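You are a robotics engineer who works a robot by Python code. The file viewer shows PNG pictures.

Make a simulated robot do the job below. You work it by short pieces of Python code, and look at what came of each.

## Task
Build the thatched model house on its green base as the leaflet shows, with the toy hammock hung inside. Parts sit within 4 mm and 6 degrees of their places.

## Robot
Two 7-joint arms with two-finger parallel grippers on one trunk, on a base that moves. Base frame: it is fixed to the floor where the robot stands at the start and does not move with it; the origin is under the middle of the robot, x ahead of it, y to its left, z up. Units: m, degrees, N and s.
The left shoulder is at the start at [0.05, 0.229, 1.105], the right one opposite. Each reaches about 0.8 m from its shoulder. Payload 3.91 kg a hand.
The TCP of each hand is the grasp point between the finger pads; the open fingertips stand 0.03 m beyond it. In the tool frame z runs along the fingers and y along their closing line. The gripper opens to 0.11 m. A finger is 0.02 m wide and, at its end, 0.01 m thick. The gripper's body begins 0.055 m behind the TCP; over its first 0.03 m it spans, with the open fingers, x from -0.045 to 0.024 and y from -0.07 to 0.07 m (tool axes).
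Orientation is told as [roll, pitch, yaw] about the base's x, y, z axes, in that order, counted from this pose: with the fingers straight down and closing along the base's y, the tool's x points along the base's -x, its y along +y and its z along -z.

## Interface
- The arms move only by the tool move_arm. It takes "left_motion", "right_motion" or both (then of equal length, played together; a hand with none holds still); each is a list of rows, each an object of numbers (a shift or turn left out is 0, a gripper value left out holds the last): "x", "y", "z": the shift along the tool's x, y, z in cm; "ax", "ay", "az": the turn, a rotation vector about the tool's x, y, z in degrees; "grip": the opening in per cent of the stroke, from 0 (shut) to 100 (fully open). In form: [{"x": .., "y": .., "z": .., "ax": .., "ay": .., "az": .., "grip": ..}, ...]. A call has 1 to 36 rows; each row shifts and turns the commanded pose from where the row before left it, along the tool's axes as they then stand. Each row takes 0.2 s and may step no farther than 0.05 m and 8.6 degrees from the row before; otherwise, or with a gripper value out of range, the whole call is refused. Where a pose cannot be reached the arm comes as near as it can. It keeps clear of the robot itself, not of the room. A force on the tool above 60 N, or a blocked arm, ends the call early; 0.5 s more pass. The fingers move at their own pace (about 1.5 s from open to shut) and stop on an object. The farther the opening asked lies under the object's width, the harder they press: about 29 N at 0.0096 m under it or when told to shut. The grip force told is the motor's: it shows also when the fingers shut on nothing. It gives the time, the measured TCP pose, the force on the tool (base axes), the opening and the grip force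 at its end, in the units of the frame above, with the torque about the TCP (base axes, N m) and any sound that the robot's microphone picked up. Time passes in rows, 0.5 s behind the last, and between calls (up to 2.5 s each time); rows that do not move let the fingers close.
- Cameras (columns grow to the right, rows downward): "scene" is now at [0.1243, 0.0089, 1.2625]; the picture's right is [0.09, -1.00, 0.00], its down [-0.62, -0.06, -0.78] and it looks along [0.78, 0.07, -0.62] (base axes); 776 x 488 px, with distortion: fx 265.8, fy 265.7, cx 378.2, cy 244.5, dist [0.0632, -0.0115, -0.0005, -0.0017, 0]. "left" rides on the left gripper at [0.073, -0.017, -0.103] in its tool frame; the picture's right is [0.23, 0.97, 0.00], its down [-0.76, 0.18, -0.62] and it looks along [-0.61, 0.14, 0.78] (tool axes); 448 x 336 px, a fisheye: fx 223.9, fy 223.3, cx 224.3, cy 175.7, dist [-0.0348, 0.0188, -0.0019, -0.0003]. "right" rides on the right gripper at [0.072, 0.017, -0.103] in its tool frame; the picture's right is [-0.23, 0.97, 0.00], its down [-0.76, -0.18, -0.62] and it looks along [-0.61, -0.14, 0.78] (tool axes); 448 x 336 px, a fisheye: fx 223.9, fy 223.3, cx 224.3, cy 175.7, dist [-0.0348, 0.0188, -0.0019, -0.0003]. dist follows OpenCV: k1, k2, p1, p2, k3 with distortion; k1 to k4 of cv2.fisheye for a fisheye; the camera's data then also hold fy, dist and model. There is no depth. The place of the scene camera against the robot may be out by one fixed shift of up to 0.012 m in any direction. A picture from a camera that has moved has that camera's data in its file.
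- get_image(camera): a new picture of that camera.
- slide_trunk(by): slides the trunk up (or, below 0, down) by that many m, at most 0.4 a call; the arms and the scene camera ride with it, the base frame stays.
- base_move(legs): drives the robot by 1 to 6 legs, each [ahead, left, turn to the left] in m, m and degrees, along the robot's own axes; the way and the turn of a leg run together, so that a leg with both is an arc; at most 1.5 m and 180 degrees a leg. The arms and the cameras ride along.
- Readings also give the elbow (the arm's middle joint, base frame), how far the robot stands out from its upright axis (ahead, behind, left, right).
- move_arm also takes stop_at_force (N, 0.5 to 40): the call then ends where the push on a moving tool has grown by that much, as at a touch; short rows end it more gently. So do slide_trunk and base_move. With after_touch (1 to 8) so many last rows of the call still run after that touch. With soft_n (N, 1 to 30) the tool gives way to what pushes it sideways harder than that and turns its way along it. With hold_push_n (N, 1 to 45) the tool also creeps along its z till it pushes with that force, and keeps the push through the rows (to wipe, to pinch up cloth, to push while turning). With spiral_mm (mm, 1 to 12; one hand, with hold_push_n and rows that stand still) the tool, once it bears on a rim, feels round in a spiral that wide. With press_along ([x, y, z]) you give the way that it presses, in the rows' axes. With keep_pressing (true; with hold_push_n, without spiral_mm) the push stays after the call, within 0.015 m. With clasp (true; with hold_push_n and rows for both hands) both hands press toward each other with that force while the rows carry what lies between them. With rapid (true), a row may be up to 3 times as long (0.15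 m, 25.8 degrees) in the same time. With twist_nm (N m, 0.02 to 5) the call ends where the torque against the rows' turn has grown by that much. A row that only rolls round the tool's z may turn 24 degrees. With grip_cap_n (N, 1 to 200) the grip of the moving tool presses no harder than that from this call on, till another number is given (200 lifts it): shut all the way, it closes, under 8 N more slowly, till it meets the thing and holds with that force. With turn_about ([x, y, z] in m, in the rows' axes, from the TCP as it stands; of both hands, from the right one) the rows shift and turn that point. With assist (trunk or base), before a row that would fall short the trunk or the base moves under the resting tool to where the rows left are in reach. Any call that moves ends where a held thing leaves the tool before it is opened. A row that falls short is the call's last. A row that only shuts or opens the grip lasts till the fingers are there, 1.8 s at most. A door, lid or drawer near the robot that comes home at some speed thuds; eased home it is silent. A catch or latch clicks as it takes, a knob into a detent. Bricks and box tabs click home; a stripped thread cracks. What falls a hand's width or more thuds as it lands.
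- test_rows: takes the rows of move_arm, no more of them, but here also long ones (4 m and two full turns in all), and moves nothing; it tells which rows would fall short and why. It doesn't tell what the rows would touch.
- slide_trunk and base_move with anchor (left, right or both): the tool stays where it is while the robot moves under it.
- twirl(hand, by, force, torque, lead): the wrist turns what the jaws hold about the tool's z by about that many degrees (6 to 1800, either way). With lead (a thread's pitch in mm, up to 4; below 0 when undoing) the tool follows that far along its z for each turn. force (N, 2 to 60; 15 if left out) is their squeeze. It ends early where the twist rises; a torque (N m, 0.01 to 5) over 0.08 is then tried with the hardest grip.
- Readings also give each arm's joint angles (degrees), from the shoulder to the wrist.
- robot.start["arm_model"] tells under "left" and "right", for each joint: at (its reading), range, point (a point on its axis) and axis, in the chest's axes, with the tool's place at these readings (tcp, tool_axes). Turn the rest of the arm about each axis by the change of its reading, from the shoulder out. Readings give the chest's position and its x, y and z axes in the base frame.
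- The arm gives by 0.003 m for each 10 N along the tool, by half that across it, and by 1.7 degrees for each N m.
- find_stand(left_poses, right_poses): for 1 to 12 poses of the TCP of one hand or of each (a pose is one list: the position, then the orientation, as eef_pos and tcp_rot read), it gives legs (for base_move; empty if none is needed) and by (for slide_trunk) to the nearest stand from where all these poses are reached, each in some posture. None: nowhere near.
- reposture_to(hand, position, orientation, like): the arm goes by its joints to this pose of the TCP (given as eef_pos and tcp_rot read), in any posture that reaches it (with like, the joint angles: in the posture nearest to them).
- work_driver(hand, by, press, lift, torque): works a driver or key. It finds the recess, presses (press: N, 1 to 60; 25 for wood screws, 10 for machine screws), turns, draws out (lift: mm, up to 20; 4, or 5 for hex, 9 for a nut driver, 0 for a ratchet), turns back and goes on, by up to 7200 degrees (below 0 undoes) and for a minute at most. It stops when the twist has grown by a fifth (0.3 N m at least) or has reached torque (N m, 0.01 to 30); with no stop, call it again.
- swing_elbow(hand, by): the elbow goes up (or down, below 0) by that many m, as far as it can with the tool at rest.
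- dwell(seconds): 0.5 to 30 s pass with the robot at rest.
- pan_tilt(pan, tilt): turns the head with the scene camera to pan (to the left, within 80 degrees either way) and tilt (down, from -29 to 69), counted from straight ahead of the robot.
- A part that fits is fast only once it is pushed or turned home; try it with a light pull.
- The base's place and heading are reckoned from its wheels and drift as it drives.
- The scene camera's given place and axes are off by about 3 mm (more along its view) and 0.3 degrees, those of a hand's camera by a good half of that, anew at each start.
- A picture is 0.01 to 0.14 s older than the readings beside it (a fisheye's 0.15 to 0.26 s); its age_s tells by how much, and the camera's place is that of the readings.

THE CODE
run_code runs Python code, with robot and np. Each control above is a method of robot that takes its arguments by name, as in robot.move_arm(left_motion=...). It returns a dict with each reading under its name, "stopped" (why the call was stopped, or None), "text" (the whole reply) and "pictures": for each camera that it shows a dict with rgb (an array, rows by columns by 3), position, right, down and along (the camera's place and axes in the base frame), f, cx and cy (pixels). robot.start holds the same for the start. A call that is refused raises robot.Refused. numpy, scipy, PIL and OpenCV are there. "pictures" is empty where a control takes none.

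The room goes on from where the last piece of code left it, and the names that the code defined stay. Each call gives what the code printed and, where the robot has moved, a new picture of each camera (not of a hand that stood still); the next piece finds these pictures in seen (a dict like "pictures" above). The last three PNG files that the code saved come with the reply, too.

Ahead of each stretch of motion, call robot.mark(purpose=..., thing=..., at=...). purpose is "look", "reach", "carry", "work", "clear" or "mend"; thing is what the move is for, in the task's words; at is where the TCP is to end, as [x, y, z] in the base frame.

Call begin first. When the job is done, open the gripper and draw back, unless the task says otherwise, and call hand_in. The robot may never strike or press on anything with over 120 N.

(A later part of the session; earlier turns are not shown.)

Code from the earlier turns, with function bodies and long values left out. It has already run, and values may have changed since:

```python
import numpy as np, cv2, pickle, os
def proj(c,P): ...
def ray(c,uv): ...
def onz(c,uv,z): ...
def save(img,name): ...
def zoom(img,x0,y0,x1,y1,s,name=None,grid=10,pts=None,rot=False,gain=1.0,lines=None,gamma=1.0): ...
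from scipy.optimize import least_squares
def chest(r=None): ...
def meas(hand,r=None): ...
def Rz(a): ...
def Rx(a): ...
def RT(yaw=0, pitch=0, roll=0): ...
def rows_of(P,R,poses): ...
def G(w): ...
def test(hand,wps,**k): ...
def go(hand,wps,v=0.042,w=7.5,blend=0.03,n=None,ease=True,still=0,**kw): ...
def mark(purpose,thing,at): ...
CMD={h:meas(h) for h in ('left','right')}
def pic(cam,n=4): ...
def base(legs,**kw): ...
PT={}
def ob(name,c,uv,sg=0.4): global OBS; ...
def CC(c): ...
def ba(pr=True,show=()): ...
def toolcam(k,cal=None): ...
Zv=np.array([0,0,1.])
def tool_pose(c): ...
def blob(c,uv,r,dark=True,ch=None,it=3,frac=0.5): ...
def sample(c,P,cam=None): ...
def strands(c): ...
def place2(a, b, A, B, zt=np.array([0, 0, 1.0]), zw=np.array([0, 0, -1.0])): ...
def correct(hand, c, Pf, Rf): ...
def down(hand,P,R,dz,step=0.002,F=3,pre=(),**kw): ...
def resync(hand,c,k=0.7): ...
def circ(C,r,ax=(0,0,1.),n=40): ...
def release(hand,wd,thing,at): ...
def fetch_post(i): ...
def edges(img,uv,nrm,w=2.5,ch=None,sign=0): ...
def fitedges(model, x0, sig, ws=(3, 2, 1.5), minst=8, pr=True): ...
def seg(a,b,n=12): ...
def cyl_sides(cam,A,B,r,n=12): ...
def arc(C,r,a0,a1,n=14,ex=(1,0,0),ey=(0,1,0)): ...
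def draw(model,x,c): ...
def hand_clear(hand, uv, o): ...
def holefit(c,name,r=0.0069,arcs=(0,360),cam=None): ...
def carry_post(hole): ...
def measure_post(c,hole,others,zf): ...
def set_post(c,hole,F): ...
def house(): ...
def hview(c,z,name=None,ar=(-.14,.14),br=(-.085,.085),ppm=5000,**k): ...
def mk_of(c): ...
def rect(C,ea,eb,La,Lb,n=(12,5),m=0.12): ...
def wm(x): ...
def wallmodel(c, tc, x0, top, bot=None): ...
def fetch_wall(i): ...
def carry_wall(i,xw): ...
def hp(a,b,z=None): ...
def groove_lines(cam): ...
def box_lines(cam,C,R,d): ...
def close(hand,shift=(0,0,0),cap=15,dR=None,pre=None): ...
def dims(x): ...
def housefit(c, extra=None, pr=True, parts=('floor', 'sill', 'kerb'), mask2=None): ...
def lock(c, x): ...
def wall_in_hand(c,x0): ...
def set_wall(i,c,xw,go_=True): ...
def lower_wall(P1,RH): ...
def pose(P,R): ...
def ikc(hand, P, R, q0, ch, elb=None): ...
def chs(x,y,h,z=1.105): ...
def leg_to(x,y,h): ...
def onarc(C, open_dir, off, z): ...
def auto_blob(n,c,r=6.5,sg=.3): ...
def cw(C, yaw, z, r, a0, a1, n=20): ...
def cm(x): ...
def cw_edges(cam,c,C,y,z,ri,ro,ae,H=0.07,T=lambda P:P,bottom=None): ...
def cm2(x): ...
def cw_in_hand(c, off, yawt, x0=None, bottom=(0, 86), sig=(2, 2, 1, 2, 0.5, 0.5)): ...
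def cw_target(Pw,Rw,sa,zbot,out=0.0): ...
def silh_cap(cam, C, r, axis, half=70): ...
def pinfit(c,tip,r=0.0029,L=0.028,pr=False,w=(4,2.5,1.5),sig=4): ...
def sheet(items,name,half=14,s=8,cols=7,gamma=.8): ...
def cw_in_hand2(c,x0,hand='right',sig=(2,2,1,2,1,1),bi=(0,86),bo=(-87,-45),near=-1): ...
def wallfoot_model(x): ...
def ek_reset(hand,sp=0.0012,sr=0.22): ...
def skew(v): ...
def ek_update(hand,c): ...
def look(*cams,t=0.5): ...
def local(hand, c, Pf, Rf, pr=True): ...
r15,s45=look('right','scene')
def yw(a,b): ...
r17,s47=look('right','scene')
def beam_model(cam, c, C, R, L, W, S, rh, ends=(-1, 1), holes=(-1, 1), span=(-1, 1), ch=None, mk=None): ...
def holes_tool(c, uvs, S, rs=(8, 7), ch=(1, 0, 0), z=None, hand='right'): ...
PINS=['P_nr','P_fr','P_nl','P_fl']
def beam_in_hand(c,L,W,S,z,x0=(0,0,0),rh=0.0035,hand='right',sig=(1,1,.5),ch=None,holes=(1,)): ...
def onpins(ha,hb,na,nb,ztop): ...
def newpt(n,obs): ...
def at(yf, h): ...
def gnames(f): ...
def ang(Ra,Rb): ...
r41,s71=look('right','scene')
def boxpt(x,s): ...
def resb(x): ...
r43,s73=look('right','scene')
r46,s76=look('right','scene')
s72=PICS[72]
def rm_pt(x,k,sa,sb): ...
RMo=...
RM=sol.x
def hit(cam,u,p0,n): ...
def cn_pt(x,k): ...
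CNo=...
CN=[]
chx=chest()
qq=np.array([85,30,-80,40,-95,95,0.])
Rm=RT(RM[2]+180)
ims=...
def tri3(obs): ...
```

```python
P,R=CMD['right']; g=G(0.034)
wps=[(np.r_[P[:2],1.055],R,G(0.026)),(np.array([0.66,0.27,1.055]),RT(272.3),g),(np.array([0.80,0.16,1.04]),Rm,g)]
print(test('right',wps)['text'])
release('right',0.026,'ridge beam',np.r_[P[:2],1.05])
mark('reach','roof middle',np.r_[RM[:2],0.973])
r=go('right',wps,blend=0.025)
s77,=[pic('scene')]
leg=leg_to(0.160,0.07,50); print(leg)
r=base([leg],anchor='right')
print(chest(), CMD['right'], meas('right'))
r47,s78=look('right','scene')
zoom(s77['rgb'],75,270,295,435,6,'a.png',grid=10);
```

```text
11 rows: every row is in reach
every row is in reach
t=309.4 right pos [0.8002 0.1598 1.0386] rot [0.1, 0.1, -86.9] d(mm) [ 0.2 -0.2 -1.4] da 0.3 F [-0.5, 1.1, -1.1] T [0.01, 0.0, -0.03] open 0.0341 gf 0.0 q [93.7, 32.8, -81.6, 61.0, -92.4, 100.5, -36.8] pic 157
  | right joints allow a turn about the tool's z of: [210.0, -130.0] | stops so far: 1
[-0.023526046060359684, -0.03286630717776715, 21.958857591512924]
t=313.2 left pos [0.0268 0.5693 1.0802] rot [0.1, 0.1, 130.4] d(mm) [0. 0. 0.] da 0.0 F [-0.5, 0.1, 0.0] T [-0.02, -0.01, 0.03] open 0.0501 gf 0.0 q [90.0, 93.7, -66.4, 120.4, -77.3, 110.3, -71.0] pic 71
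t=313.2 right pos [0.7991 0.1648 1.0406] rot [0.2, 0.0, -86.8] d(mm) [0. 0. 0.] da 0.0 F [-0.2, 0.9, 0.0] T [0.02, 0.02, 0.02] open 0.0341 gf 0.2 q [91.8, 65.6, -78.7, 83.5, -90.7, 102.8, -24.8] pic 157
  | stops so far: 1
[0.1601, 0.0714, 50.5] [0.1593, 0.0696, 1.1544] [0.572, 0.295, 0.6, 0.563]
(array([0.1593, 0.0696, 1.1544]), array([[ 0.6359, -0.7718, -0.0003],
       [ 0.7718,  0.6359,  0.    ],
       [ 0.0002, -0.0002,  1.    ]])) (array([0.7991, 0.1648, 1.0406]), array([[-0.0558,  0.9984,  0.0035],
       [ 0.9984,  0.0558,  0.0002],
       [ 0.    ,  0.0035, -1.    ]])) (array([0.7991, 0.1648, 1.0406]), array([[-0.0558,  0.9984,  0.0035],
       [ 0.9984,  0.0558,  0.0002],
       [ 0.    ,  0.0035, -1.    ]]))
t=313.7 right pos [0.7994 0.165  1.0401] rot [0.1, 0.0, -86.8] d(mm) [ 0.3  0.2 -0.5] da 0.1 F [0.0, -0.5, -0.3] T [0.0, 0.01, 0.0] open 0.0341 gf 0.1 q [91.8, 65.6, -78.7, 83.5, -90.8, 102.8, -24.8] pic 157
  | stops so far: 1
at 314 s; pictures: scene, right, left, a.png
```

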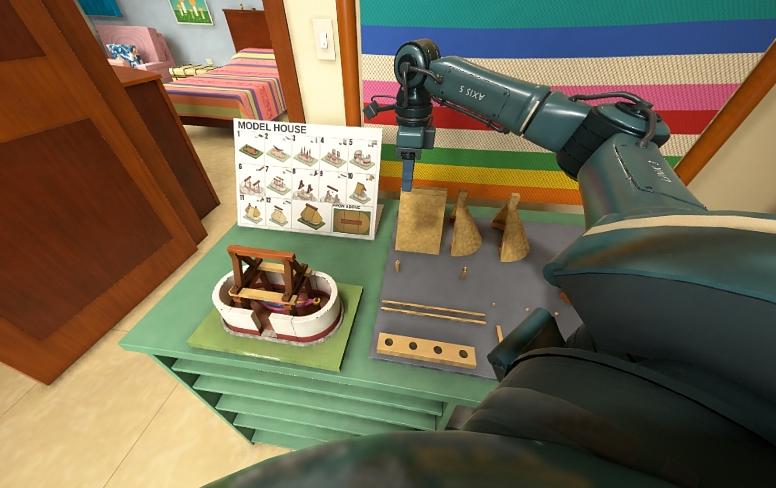

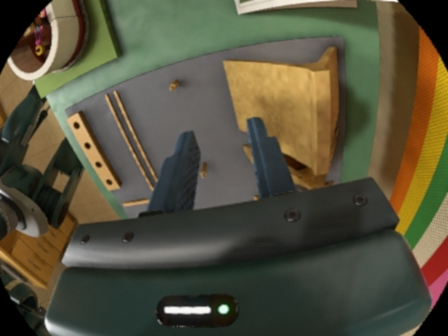

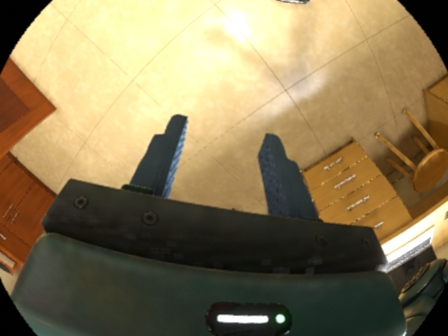

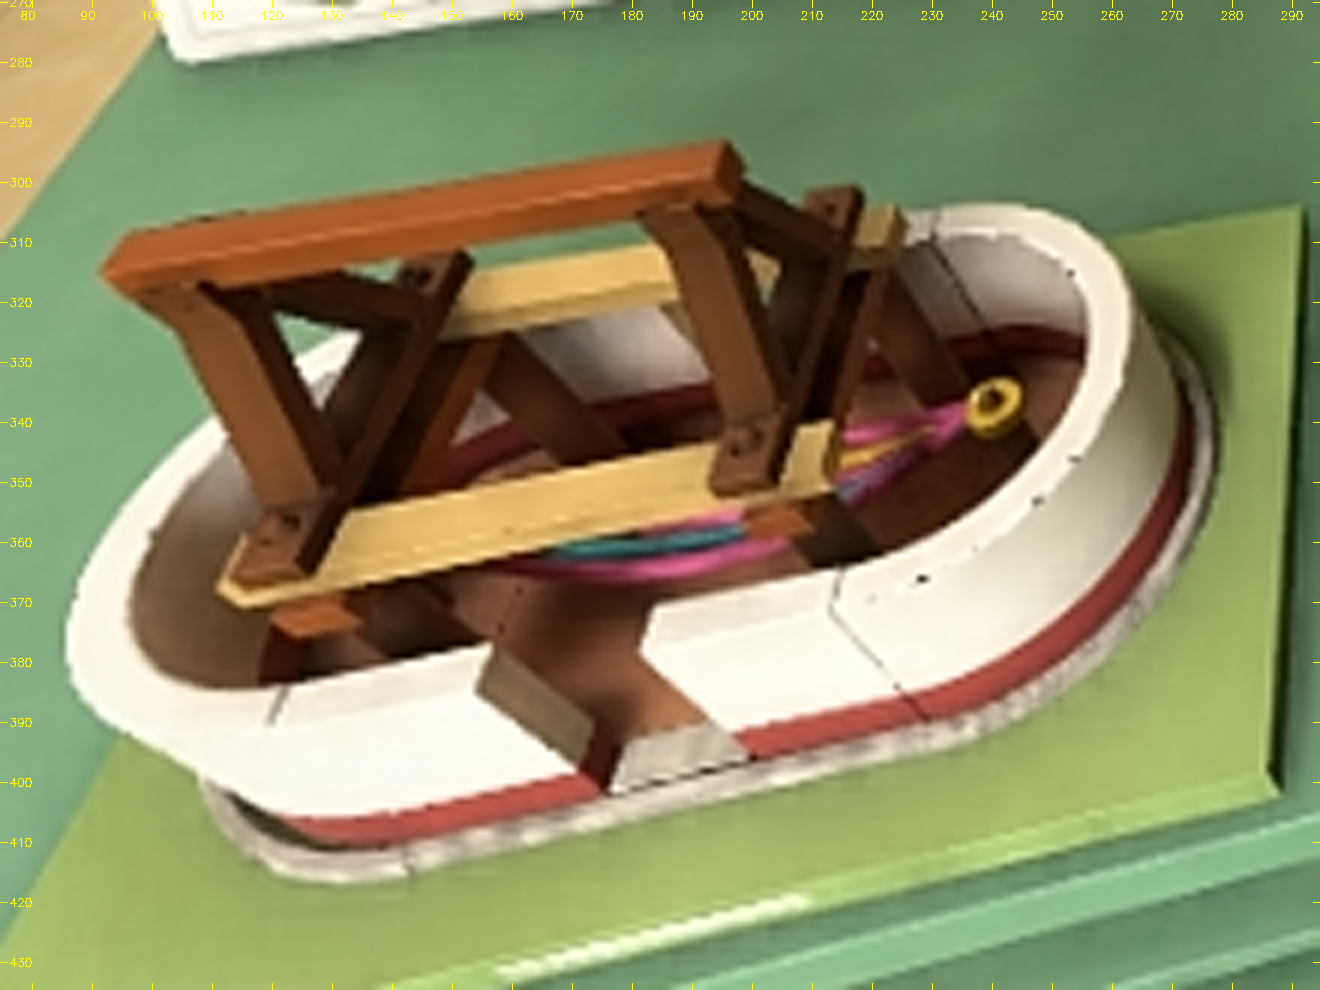

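```python
ek_reset('right'); print(r47['stand'],s78['stand'])
for n in ['ft1','ft2','ft3','ft4']:
    auto_blob(n,s78,r=7)
pp=[proj(CC(r47),PT[k])[0] for k in ['ft1','ft2','ft3','ft4','pegR','sp1','sp2']]
zoom(r47['rgb'],20,20,220,200,6,'a.png',grid=10,pts=pp,gamma=.8); print(np.round(pp,1))
zoom(s78['rgb'],195,235,365,375,7,'b.png',grid=10,pts=[proj(CC(s78),PT[k])[0] for k in PINS+['pegR']]);
zoom(s78['rgb'],385,180,540,275,9,'c.png',grid=10,gamma=.7);
```

```text
5 5
ft1 161 [-0.1 -0. ] 4.0
ft2 161 [-0.1 -0.1] 4.1
ft3 161 [-0.1 -0.3] 4.1
ft4 161 [-0.1 -0.6] 4.2
[[ 77.2 125.7]
 [ 88.2 146.1]
 [ 99.1 165. ]
 [109.9 182.4]
 [ 38.5  50.6]
 [172.8  90.3]
 [203.1 178. ]]
at 314 s; pictures: a.png, b.png, c.png
```

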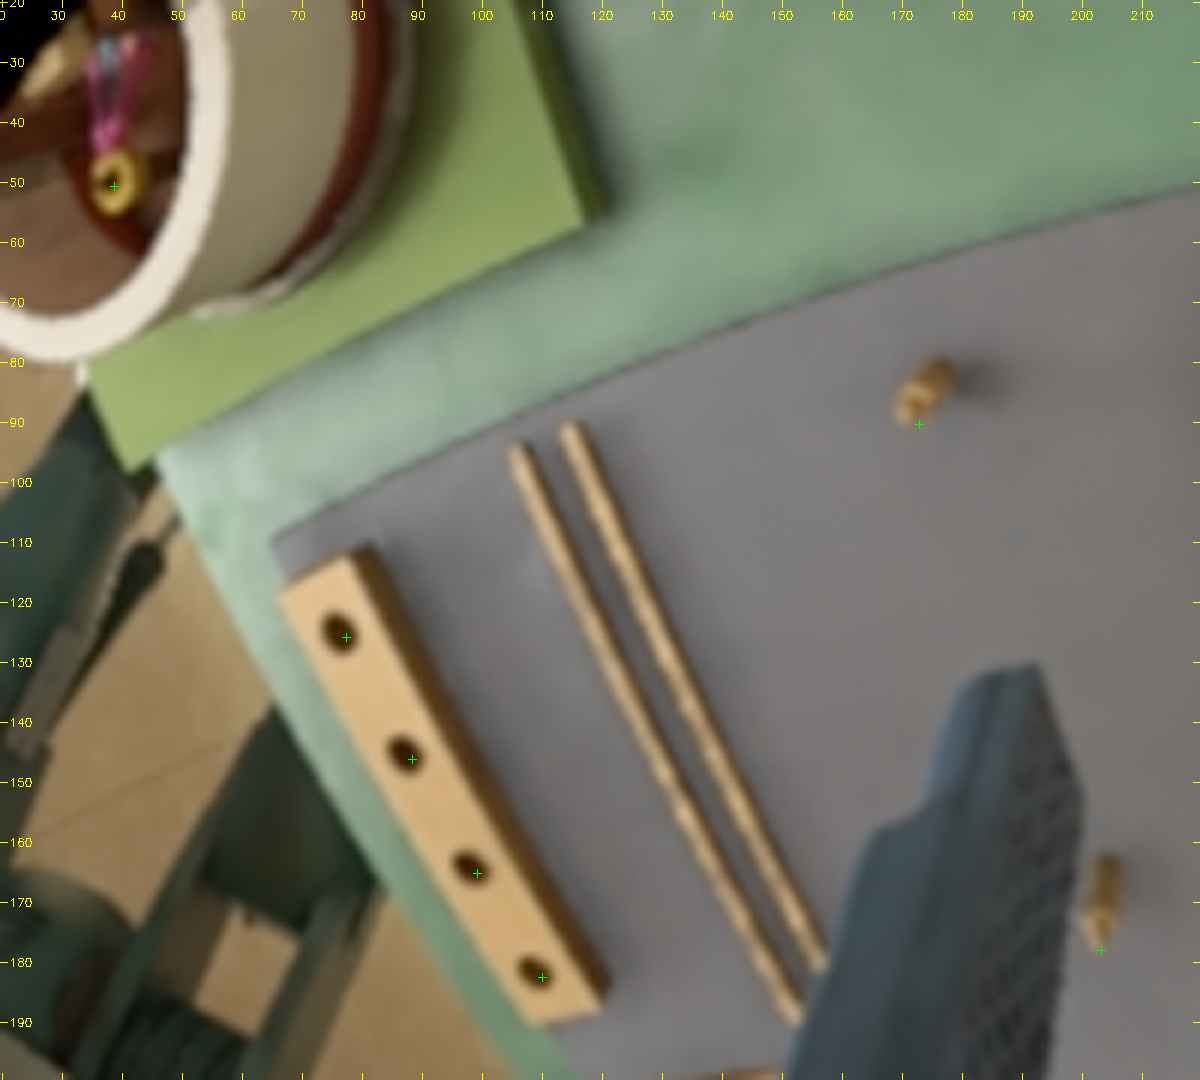

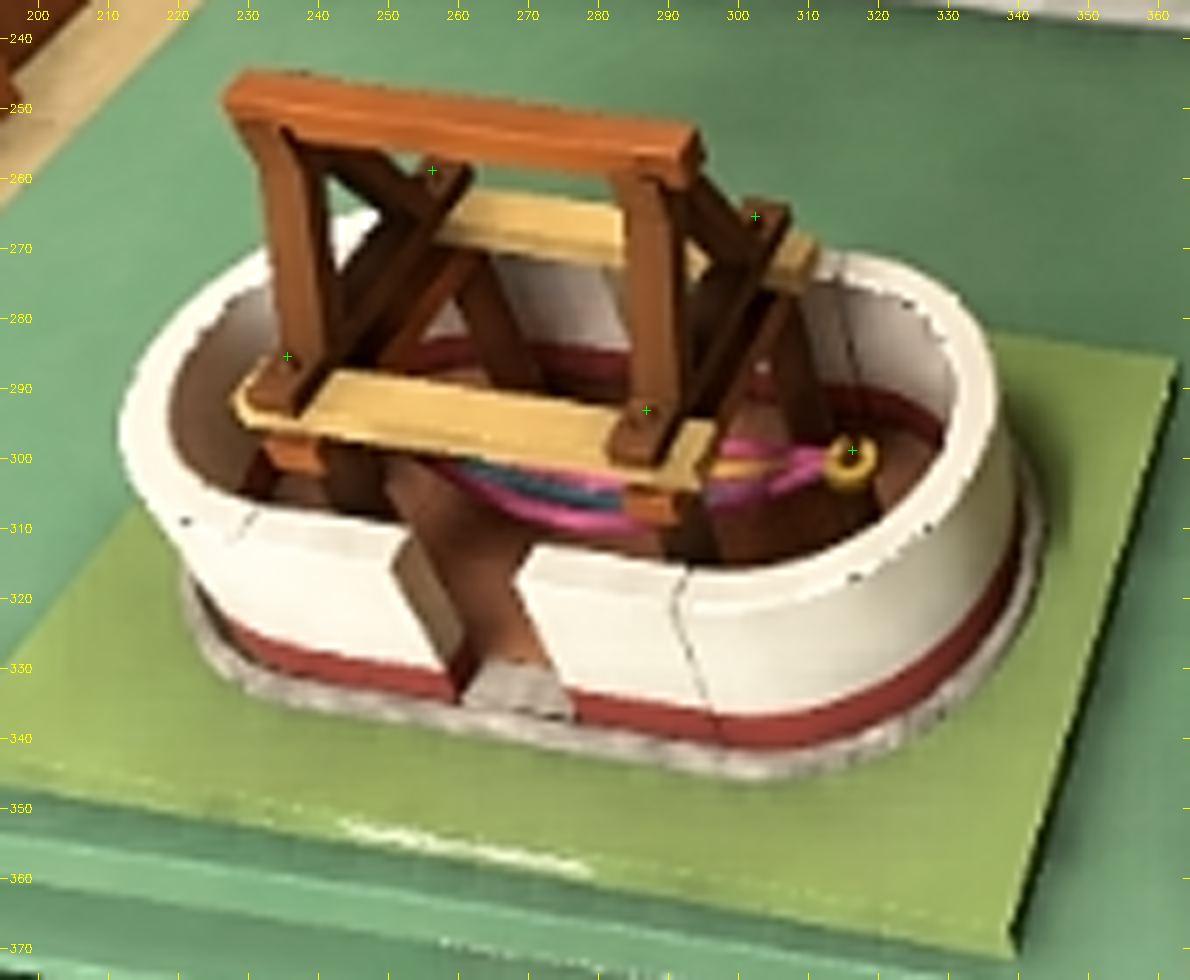

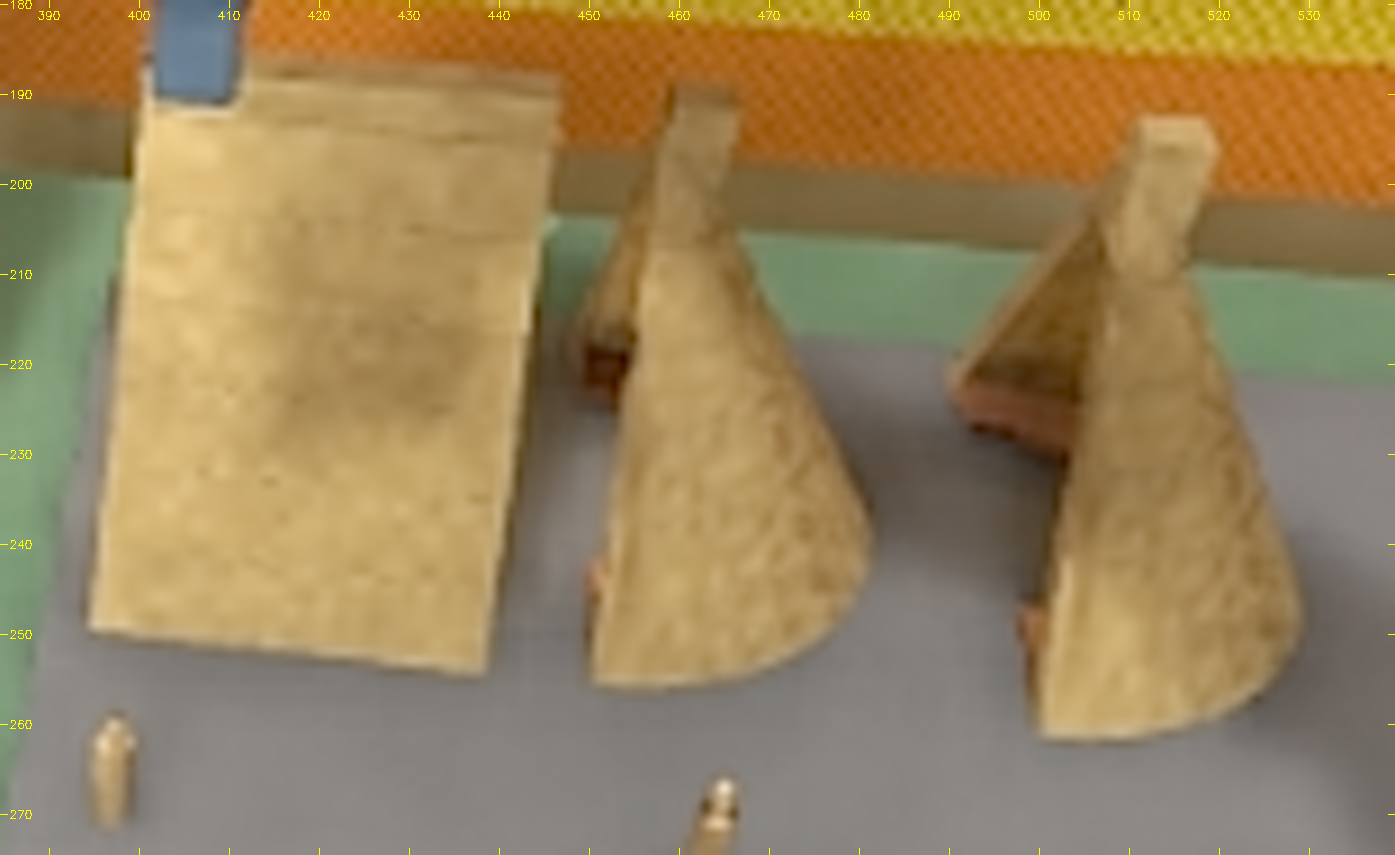

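```python
for n in ['ft1','ft2','ft3','ft4']: auto_blob(n,r47,r=5,sg=.35)
ob('pegR',r47,(38.0,50.2),.7); ob('pegR',s78,(316.0,299.0),.7); ob('P_nr',s78,(286.6,293.6),.9)
ims=[zoom(cc['rgb'],u[0]-12,u[1]-12,u[0]+12,u[1]+12,14,None,grid=5) for cc,u in [(s77,(286,399)),(s78,(338,368)),(r47,(41,98)),(r41,(140,32))]]
ims2=[zoom(cc['rgb'],u[0]-12,u[1]-12,u[0]+12,u[1]+12,14,None,grid=5) for cc,u in [(s77,(291,304)),(s78,(362,286)),(r47,(117,57)),(r46,(297,156))]]
ims3=[zoom(cc['rgb'],u[0]-12,u[1]-12,u[0]+12,u[1]+12,14,None,grid=5) for cc,u in [(s77,(97,313)),(s78,(230,248)),(s77,(194,298)),(s78,(291,256))]]
save(np.vstack([np.hstack(ims),np.hstack(ims2),np.hstack(ims3)]),'a.png')
zoom(r47['rgb'],210,35,360,195,8,'b.png',grid=5,gamma=.8);
```

```text
ft1 160 [-1.1 -0.6] 3.2
ft2 160 [-1.1 -0.7] 3.2
ft3 160 [-1.1 -0.8] 3.1
ft4 160 [-1.1 -0.7] 3.0
at 314 s; pictures: a.png, b.png
```

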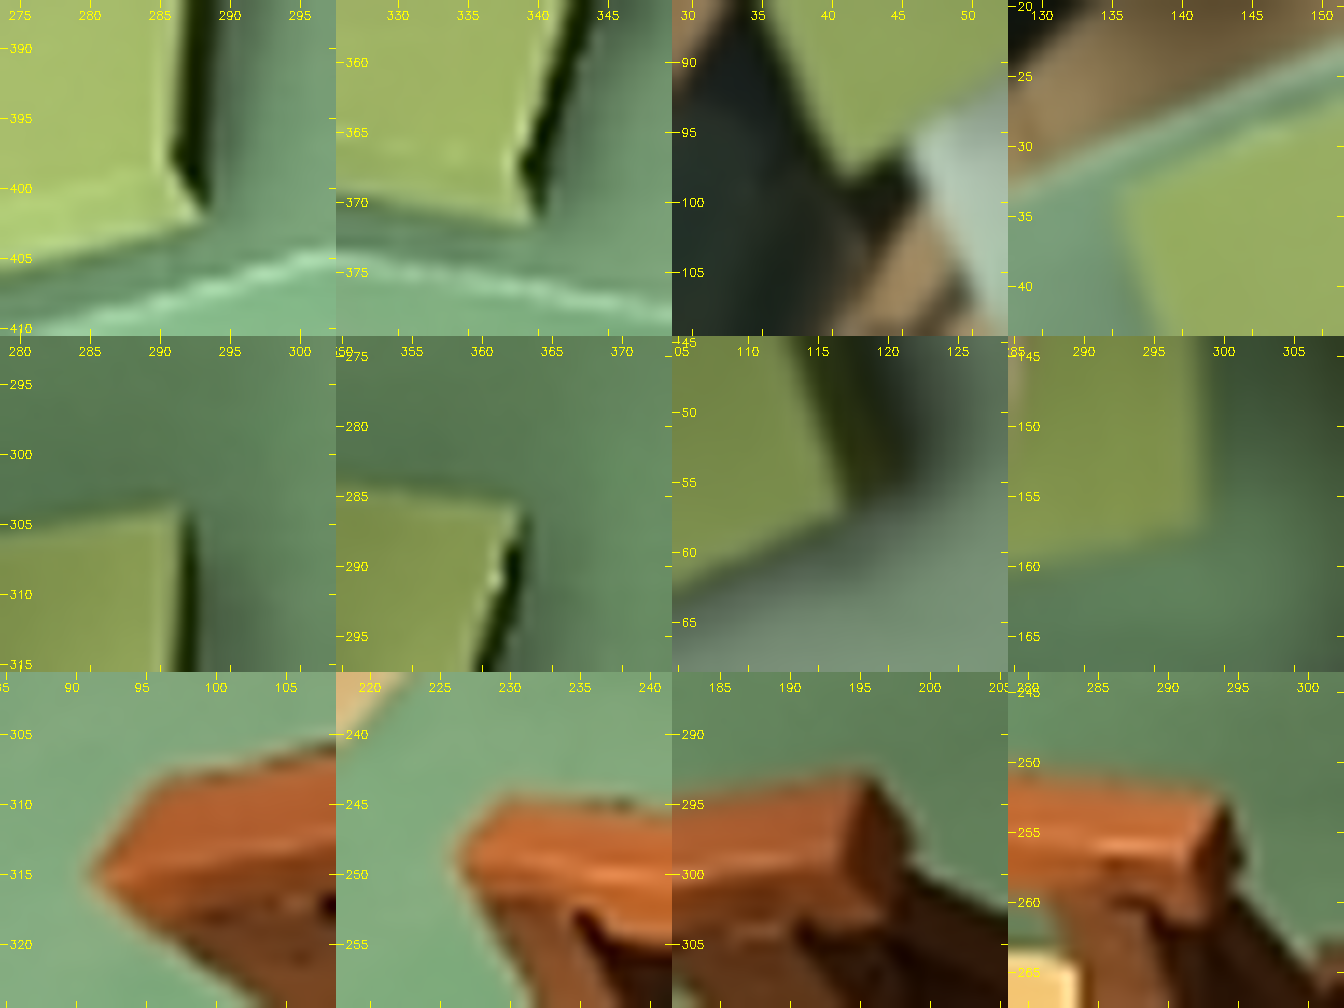

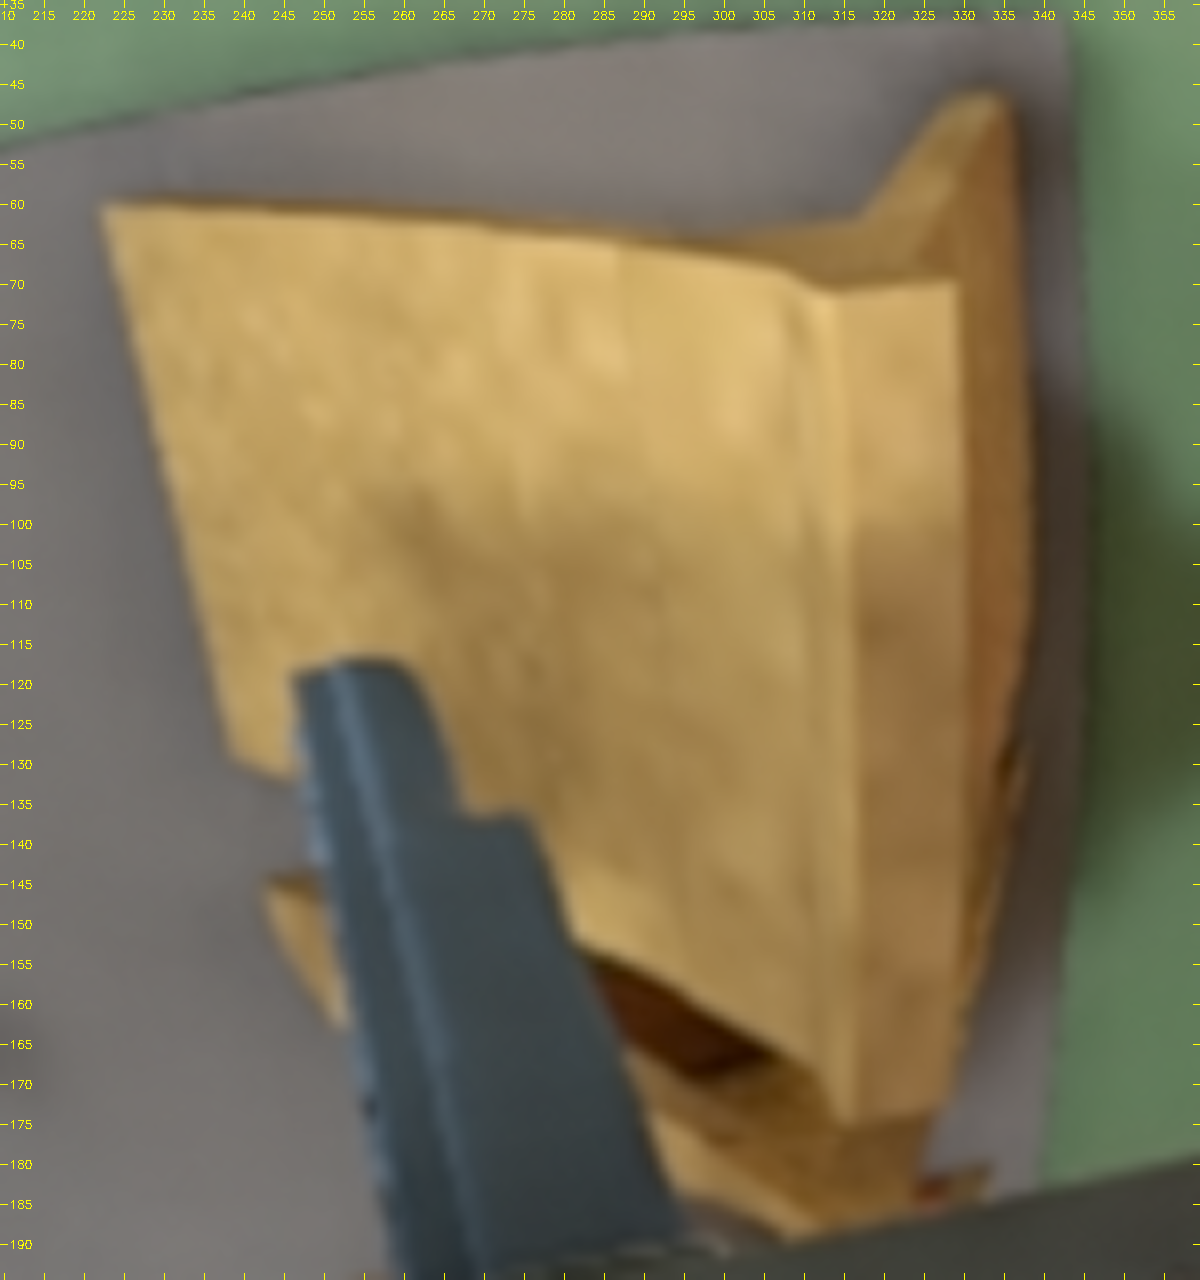

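```python
newpt('bNR',[(s77,(285.7,398.3),.4),(s78,(338.4,367.3),.4),(r47,(41.1,98.7),.5),(r41,(135.0,33.6),.5)])
newpt('bFR',[(s77,(291.8,303.7),.4),(s78,(363.0,286.0),.4),(r47,(117.2,57.2),.5),(r46,(298.8,157.3),.5)])
newpt('rbLF',[(s77,(96.0,308.2),.5),(s78,(229.5,244.3),.5),(r46,(207.5,52.3),.8)])
newpt('rbRF',[(s77,(195.6,292.8),.5),(s78,(294.0,252.6),.5)])
newpt('rmEL',[(s73,(315.7,257.2),.4),(s72,(336.8,241.0),.4),(s78,(394.2,249.8),.4),(r47,(222.0,60.2),.4)])
newpt('rmER',[(s73,(360.0,250.4),.4),(s72,(379.6,242.0),.4),(s78,(438.5,254.8),.4),(r47,(238.3,129.5),.4)])
ba(show=('bNR','bFR','rbLF','rbRF','rmEL','rmER'))
HC,HA,HB=house(); HY=np.degrees(np.arctan2(HA[1],HA[0])); PC=np.mean([PT[k] for k in PINS],0); print(HC,PC,HY)
for k in ('bNR','bFR','rbLF','rbRF'): print(k,(np.array([(PT[k]-HC)@HA,(PT[k]-HC)@HB,PT[k][2]])*1e3).round(1))
RMo+=[(r47,('eave',1,-1),(222,60.2)),(r47,('eave',-1,-1),(238.3,129.5)),(r47,('top',1,-1),(314,71.2)),(r47,('top',1,1),(329.2,69.6)),(r47,('top',-1,-1),(316,175.3)),(r47,('top',-1,1),(328,173.3)),(r47,('junc',1,-1),(307.8,68.3)),(r47,('junc',-1,-1),(311.5,169.7)),(s78,('eave',1,-1),(394.2,249.8)),(s78,('eave',-1,-1),(438.5,254.8))]
sol=least_squares(lambda x:np.concatenate([proj(CC(cc),rm_pt(x,*k))[0]-u for cc,k,u in RMo]),RM,x_scale=[1e-3,1e-3,1]+[1e-3]*6); RM=sol.x
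print(RM.round(4),sol.fun.round(1))
```

```text
scene [-1.89  0.97 -1.11  0.35 -0.   -0.1 ] +- [0.56 0.59 0.99 0.07 0.05 0.05]
left [-4.26  0.86  3.94 -0.14  0.07 -0.1 ] +- [0.33 0.24 0.81 0.07 0.07 0.06]
right [-2.2   0.33 -0.28 -0.29  0.18  0.05] +- [0.28 0.23 0.78 0.07 0.05 0.05]
stands {0: [0.15, -1.33, 0.27], 1: [-0.77, -0.49, 0.31], 2: [-2.46, 0.04, 0.12], 3: [-1.47, 0.08, -0.11], 4: [-0.86, -0.46, 0.22], 5: [0.0, 0.0, 0.0]}
sp2 [0.7346 0.0066 0.8466] +- [0.8 0.8 1. ] [(7, [0.0, 0.0]), (5, [0.1, 0.6]), (8, [-0.7, -0.2]), (10, [0.1, 0.1]), (11, [-0.0, 0.1]), (99, [0.5, -1.3])]
e2_far [ 0.7657 -0.0161  0.8551] +- [0.8 0.8 1.5] [(11, [0.1, -0.1]), (10, [-1.6, -1.9]), (12, [0.0, 0.0])]
bNR [0.4604 0.2274 0.8199] +- [0.8 0.7 1.2] [(159, [0.3, -0.1]), (161, [0.0, -0.1]), (160, [-0.4, -0.6]), (147, [-0.0, -0.3])]
bFR [0.65   0.2338 0.8188] +- [0.8 0.7 1.2] [(159, [-0.0, -0.1]), (161, [-0.1, -0.1]), (160, [0.2, 0.1]), (157, [-0.3, 0.0])]
rbLF [0.5535 0.4395 0.9924] +- [0.9 0.8 1.2] [(159, [-0.2, 0.2]), (161, [0.2, -0.0]), (157, [0.2, 0.1])]
rbRF [0.562  0.3261 0.9882] +- [51.7 38.3 55.9] [(159, [0.1, 0.1]), (161, [-0.0, -0.1])]
rmEL [0.801  0.1857 0.8074] +- [0.8 0.7 1.4] [(152, [0.0, 0.1]), (72, [0.0, -0.1]), (161, [0.0, -0.1]), (160, [-0.0, -0.0])]
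rmER [0.8071 0.066  0.8083] +- [0.8 0.8 1.4] [(152, [0.2, 0.0]), (72, [-0.1, 0.1]), (161, [0.1, -0.2]), (160, [-0.0, -0.1])]
[0.5499 0.3805 0.8247] [0.5497 0.3804 0.9301] 92.01974411967632
bNR [-149.8  -94.9  819.9]
bFR [-150.1   94.8  818.8]
rbLF [ 58.9   5.7 992.4]
rbRF [-54.8  10.2 988.2]
[ 0.8943  0.1306 93.0327  0.1196  0.0157  0.9555  0.942   0.0905  0.8087] [ 0.  -0.2  0.2 -0.  -0.1 -0.1  0.  -0.4 -0.5 -0.8  0.3 -0.9  0.  -0.4 -0.2 -0.   0.3 -0.6  0.8 -0.4 -0.1 -0.7  0.5 -0.4 -0.2 -0.5 -0.3 -0.4  0.1 -0.3 -0.
 -0.5 -0.4 -0.9 -0.2 -0.4 -0.2  0.3 -0.1 -0.  -0.7  0.2 -0.1  0.5 -0.5  0.4 -0.2  0.   0.3 -0.   0.5 -1.1  0.1 -0.4  0.  -0.3]
at 314 s; pictures: none, as the robot has not moved
```

```python
Rm=RT(RM[2]+180); Pg=np.r_[RM[:2],0.974]; g=G(0.034)
wps=[(np.r_[RM[:2]+[-0.005,0.002],1.02],Rm,g),(Pg,Rm,g)]
print(test('right',wps)['text'])
r=go('right',wps)
r48,s79=look('right','scene')
c=r48
zoom(c['rgb'],0,0,448,230,3.2,'a.png',grid=10,pts=[proj(CC(c),rm_pt(RM,k,sa,sb))[0] for k in('top','junc','eave') for sa in(-1,1) for sb in(-1,1)],gamma=.8)
zoom(c['rgb'],160,20,280,220,6,'b.png',grid=10,pts=[proj(CC(c),rm_pt(RM,k,sa,sb))[0] for k in('top',) for sa in(-1,1) for sb in(-1,1)],gamma=.8);
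```

```text
6 rows: every row is in reach
every row is in reach
t=315.4 right pos [0.8938 0.1311 0.9737] rot [0.1, 0.0, -86.8] d(mm) [-0.5  0.5 -0.3] da 0.2 F [0.0, 0.9, 0.2] T [0.01, -0.04, 0.0] open 0.0341 gf 0.1 q [85.5, 61.3, -80.1, 58.6, -94.9, 93.9, -45.7] pic 160
  | right joints allow a turn about the tool's z of: [210.0, -120.0] | stops so far: 1
t=315.9 right pos [0.894  0.131  0.9738] rot [0.2, 0.0, -86.8] d(mm) [-0.3  0.4 -0.2] da 0.3 F [-0.4, 0.5, 0.6] T [-0.02, 0.01, 0.01] open 0.0341 gf 0.1 q [85.5, 61.3, -80.0, 58.6, -94.9, 93.9, -45.7] pic 160
  | stops so far: 1
at 316 s; pictures: scene, right, a.png, b.png
```

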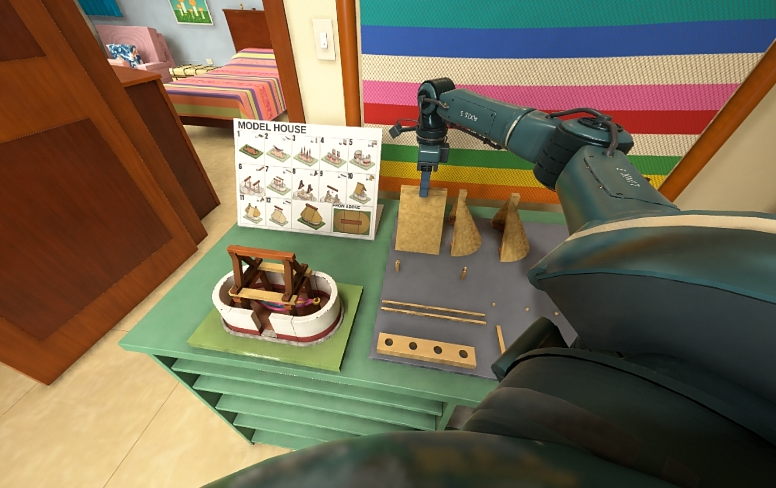

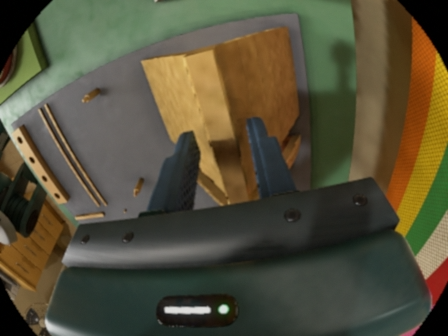

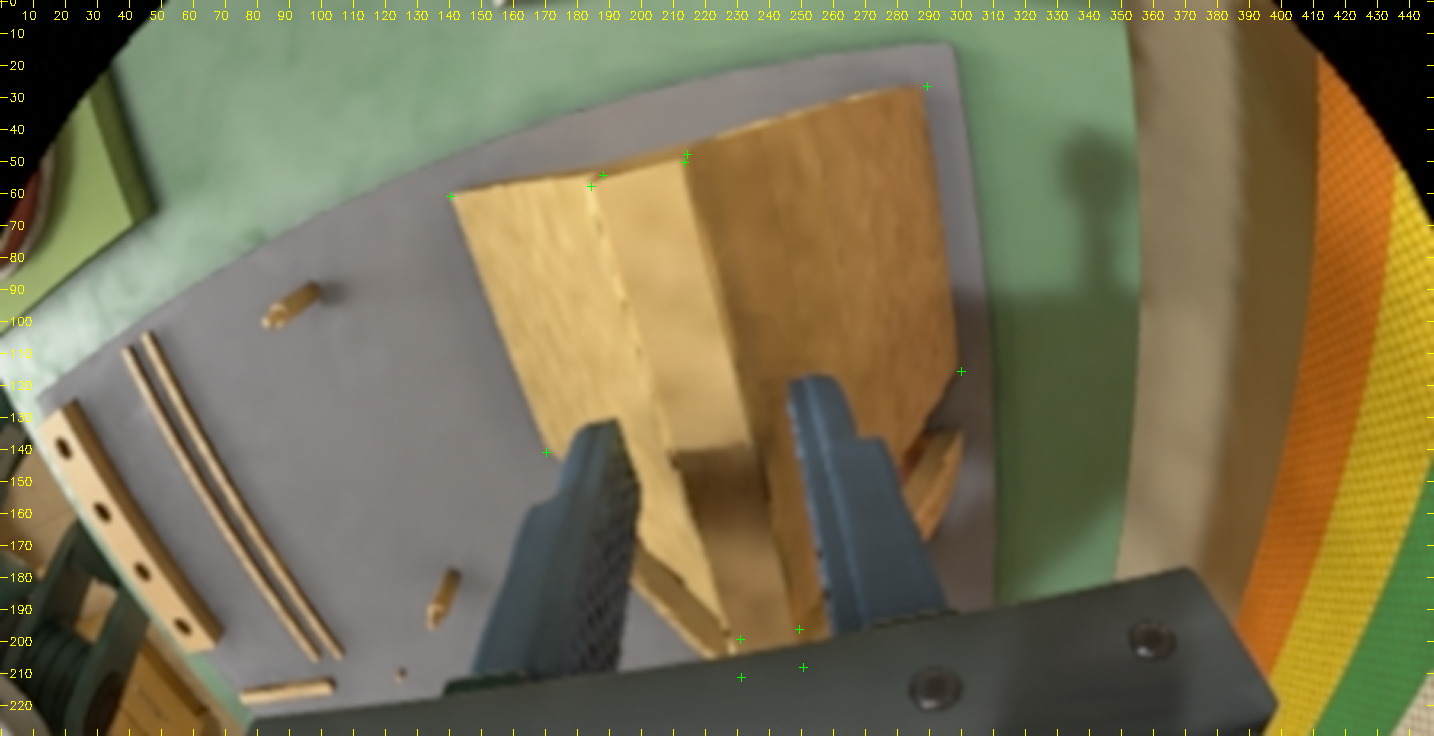

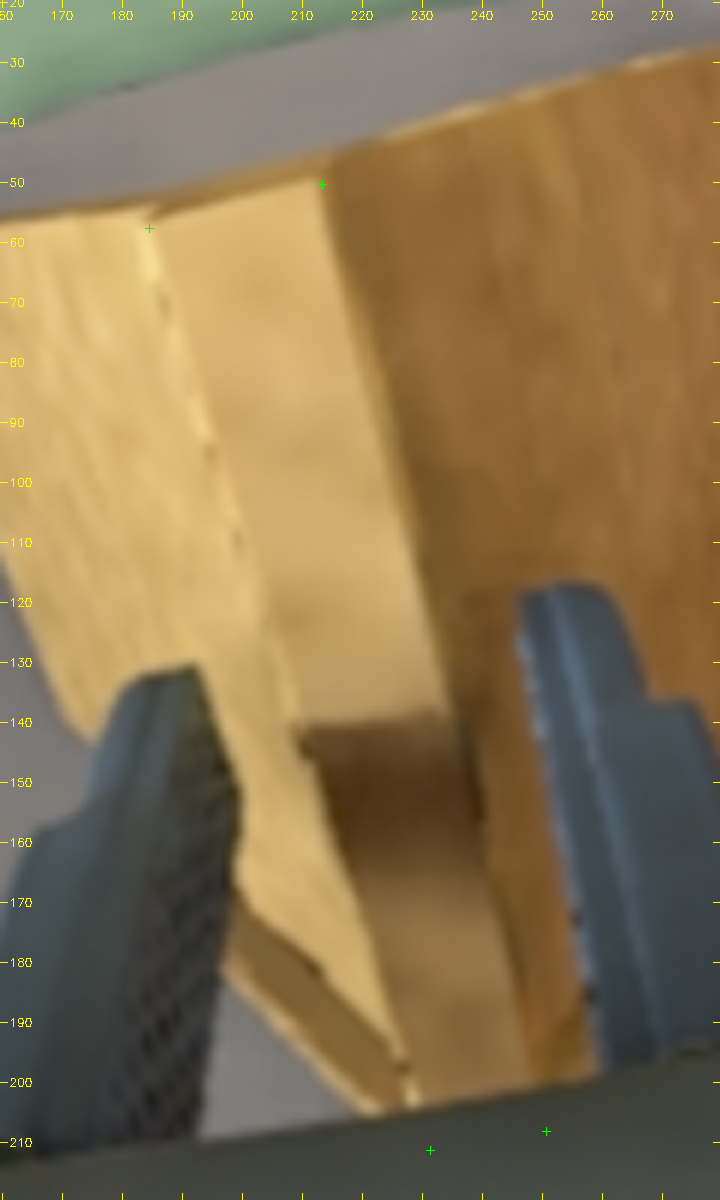

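```python
tc=toolcam('right'); Ps,Rs=tool_pose(c); zt=Ps[2]-0.9555; ze=Ps[2]-0.8087; print(zt)
print('crest',[(onz(tc,u,zt)[0]*1e3).round(1) for u in [(184.3,56.2),(212.5,49),(228.5,203),(248.5,200)]])
print('eaves',[(onz(tc,u,ze)[0]*1e3).round(1) for u in [(140.6,60.3),(170.3,140.5),(287.6,26.3),(299,115.5)]])
```

```text
0.0175921093808864
crest [array([59.7, -6.3, 17.6]), array([59.6,  9. , 17.6]), array([-50.9,  -6.8,  17.6]), array([-51.3,   8.8,  17.6])]
eaves [array([ 59.6, -88.2, 164.4]), array([-59.9, -88.9, 164.4]), array([ 59.3,  90.2, 164.4]), array([-60.5,  90.6, 164.4])]
at 316 s; pictures: none, as the robot has not moved
```

```python
r=close('right',shift=(0,0.001,0),cap=30)
P,R=CMD['right']
Rt=RT(HY+180); Ph=hp(-0.012,0,1.067)
wps=[(P+[-0.004,0.002,0.06],R,None),(np.array([0.74,0.14,1.08]),RT(272.6),None),(hp(-0.215,0.02,1.098),Rt,None),(hp(-0.16,0,1.10),Rt,None),(hp(-0.03,0,1.097),Rt,None),(Ph,Rt,None)]
print(test('right',wps,v=0.034)['text'])
```

```text
t=316.7 right pos [0.8951 0.1308 0.974 ] rot [0.1, 0.0, -86.8] d(mm) [ 0.7 -0.4  0.6] da 0.2 F [0.4, -1.0, 0.5] T [-0.04, 0.08, -0.03] open 0.0172 gf 28.6 q [85.6, 61.0, -80.0, 57.9, -95.0, 93.9, -46.1] pic 162
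  | right joints allow a turn about the tool's z of: [210.0, -120.0] | stops so far: 1
20 rows: every row is in reach
every row is in reach
at 317 s; pictures: scene, right
```

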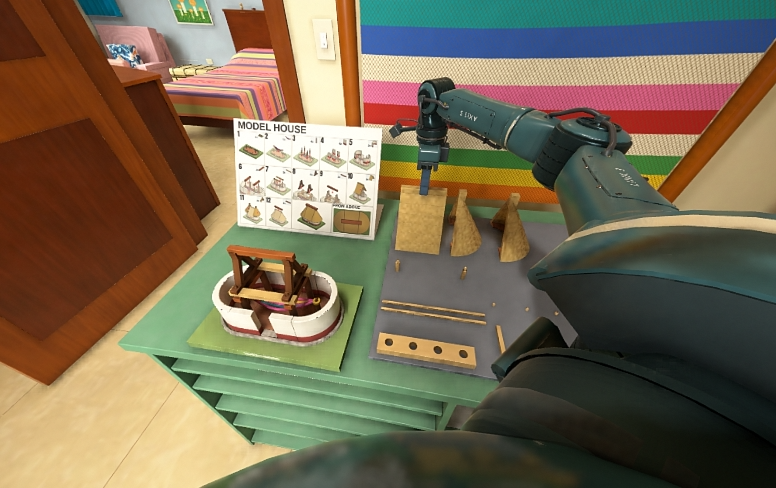

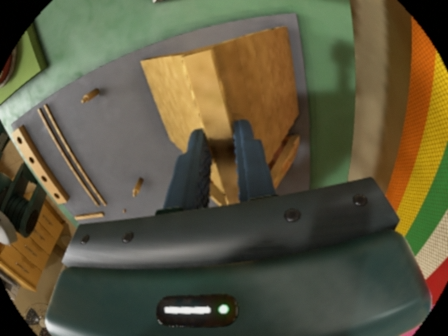

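```python
r49=pic('right'); s80=pic('scene')
tc=toolcam('right')
L=[proj(tc,seg([0.01,s*0.0086,0.03],[0.01,s*0.0086,0.0],8)) for s in(-1,1)]+[proj(tc,seg([0.06,s*0.0078,0.0176],[0.01,s*0.0078,0.0176],8)) for s in(-1,1)]
ims=[zoom(r49['rgb'],180,95,260,175,9,None,grid=10,gamma=.6),zoom(r49['rgb'],180,95,260,175,9,None,grid=10,gamma=.6,lines=L)]
save(np.hstack(ims),'a.png')
zoom(s80['rgb'],405,170,450,205,24,'b.png',grid=5,lines=[proj(CC(s80),seg(rm_pt(RM,k,1,-1),rm_pt(RM,k,0.4,-1))) for k in('top','junc')]);
```

```text
at 317 s; pictures: a.png, b.png
```

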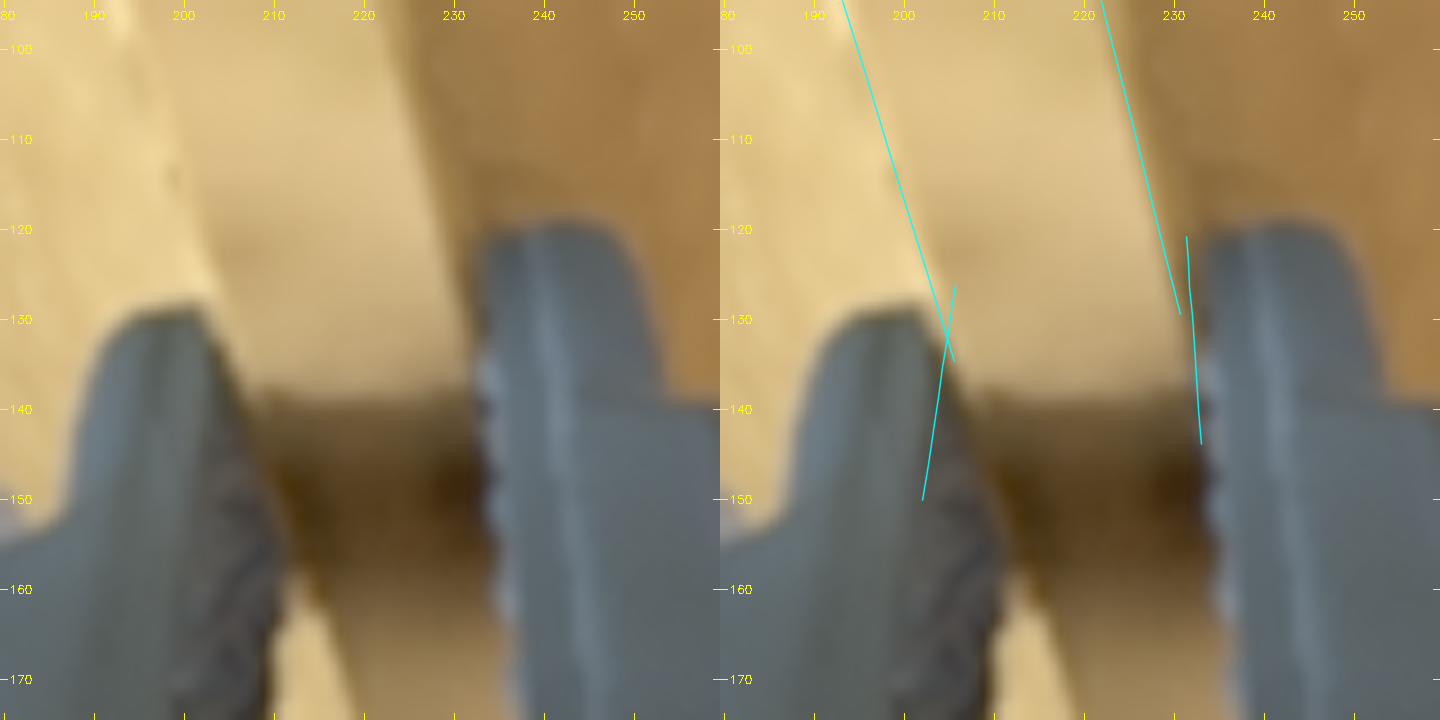

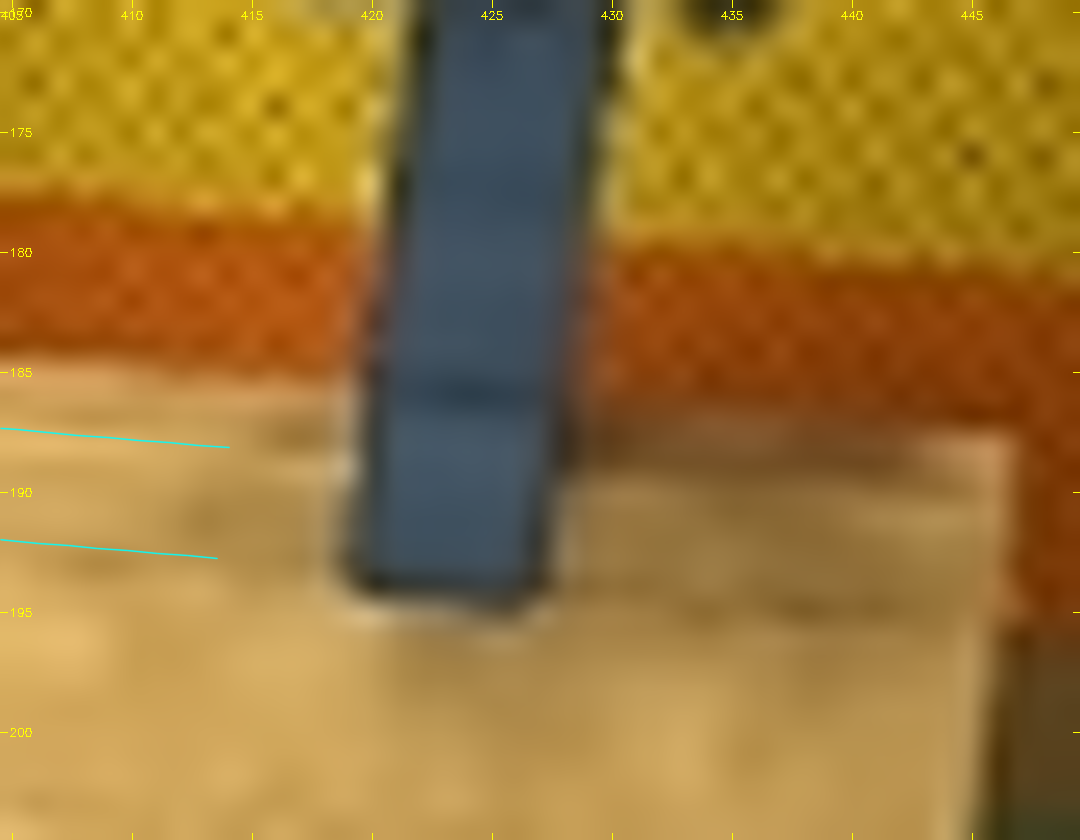

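```python
mark('carry','roof middle',hp(0,0,1.047))
r=go('right',wps,v=0.034)
r50,s81=look('right','scene')
c=r50
zoom(c['rgb'],90,0,340,190,5.5,'a.png',grid=10,pts=[proj(CC(c),PT[k])[0] for k in ['rbLF','pegL','P_fl','P_nl']],gamma=.8)
zoom(s81['rgb'],180,190,380,375,6,'b.png',grid=10,pts=[proj(CC(s81),PT[k])[0] for k in ['bNR','bFR']]);
```

```text
t=321.3 right pos [0.5514 0.3682 1.0675] rot [-0.1, 0.1, -87.8] d(mm) [ 1.1 -0.3  0.5] da 0.2 F [0.3, -0.9, -1.3] T [0.0, 0.01, 0.02] open 0.0172 gf 29.1 q [101.1, 29.6, -87.0, 90.8, -80.2, 98.1, 20.4] pic 164
  | right joints allow a turn about the tool's z of: [150.0, -190.0] | stops so far: 1
t=321.8 right pos [0.5514 0.3682 1.0675] rot [-0.1, 0.1, -87.8] d(mm) [ 1.1 -0.3  0.5] da 0.2 F [1.0, 0.1, -1.7] T [0.0, -0.01, -0.01] open 0.0172 gf 29.1 q [101.1, 29.6, -87.0, 90.8, -80.2, 98.1, 20.4] pic 164
  | stops so far: 1
at 322 s; pictures: scene, right, a.png, b.png
```

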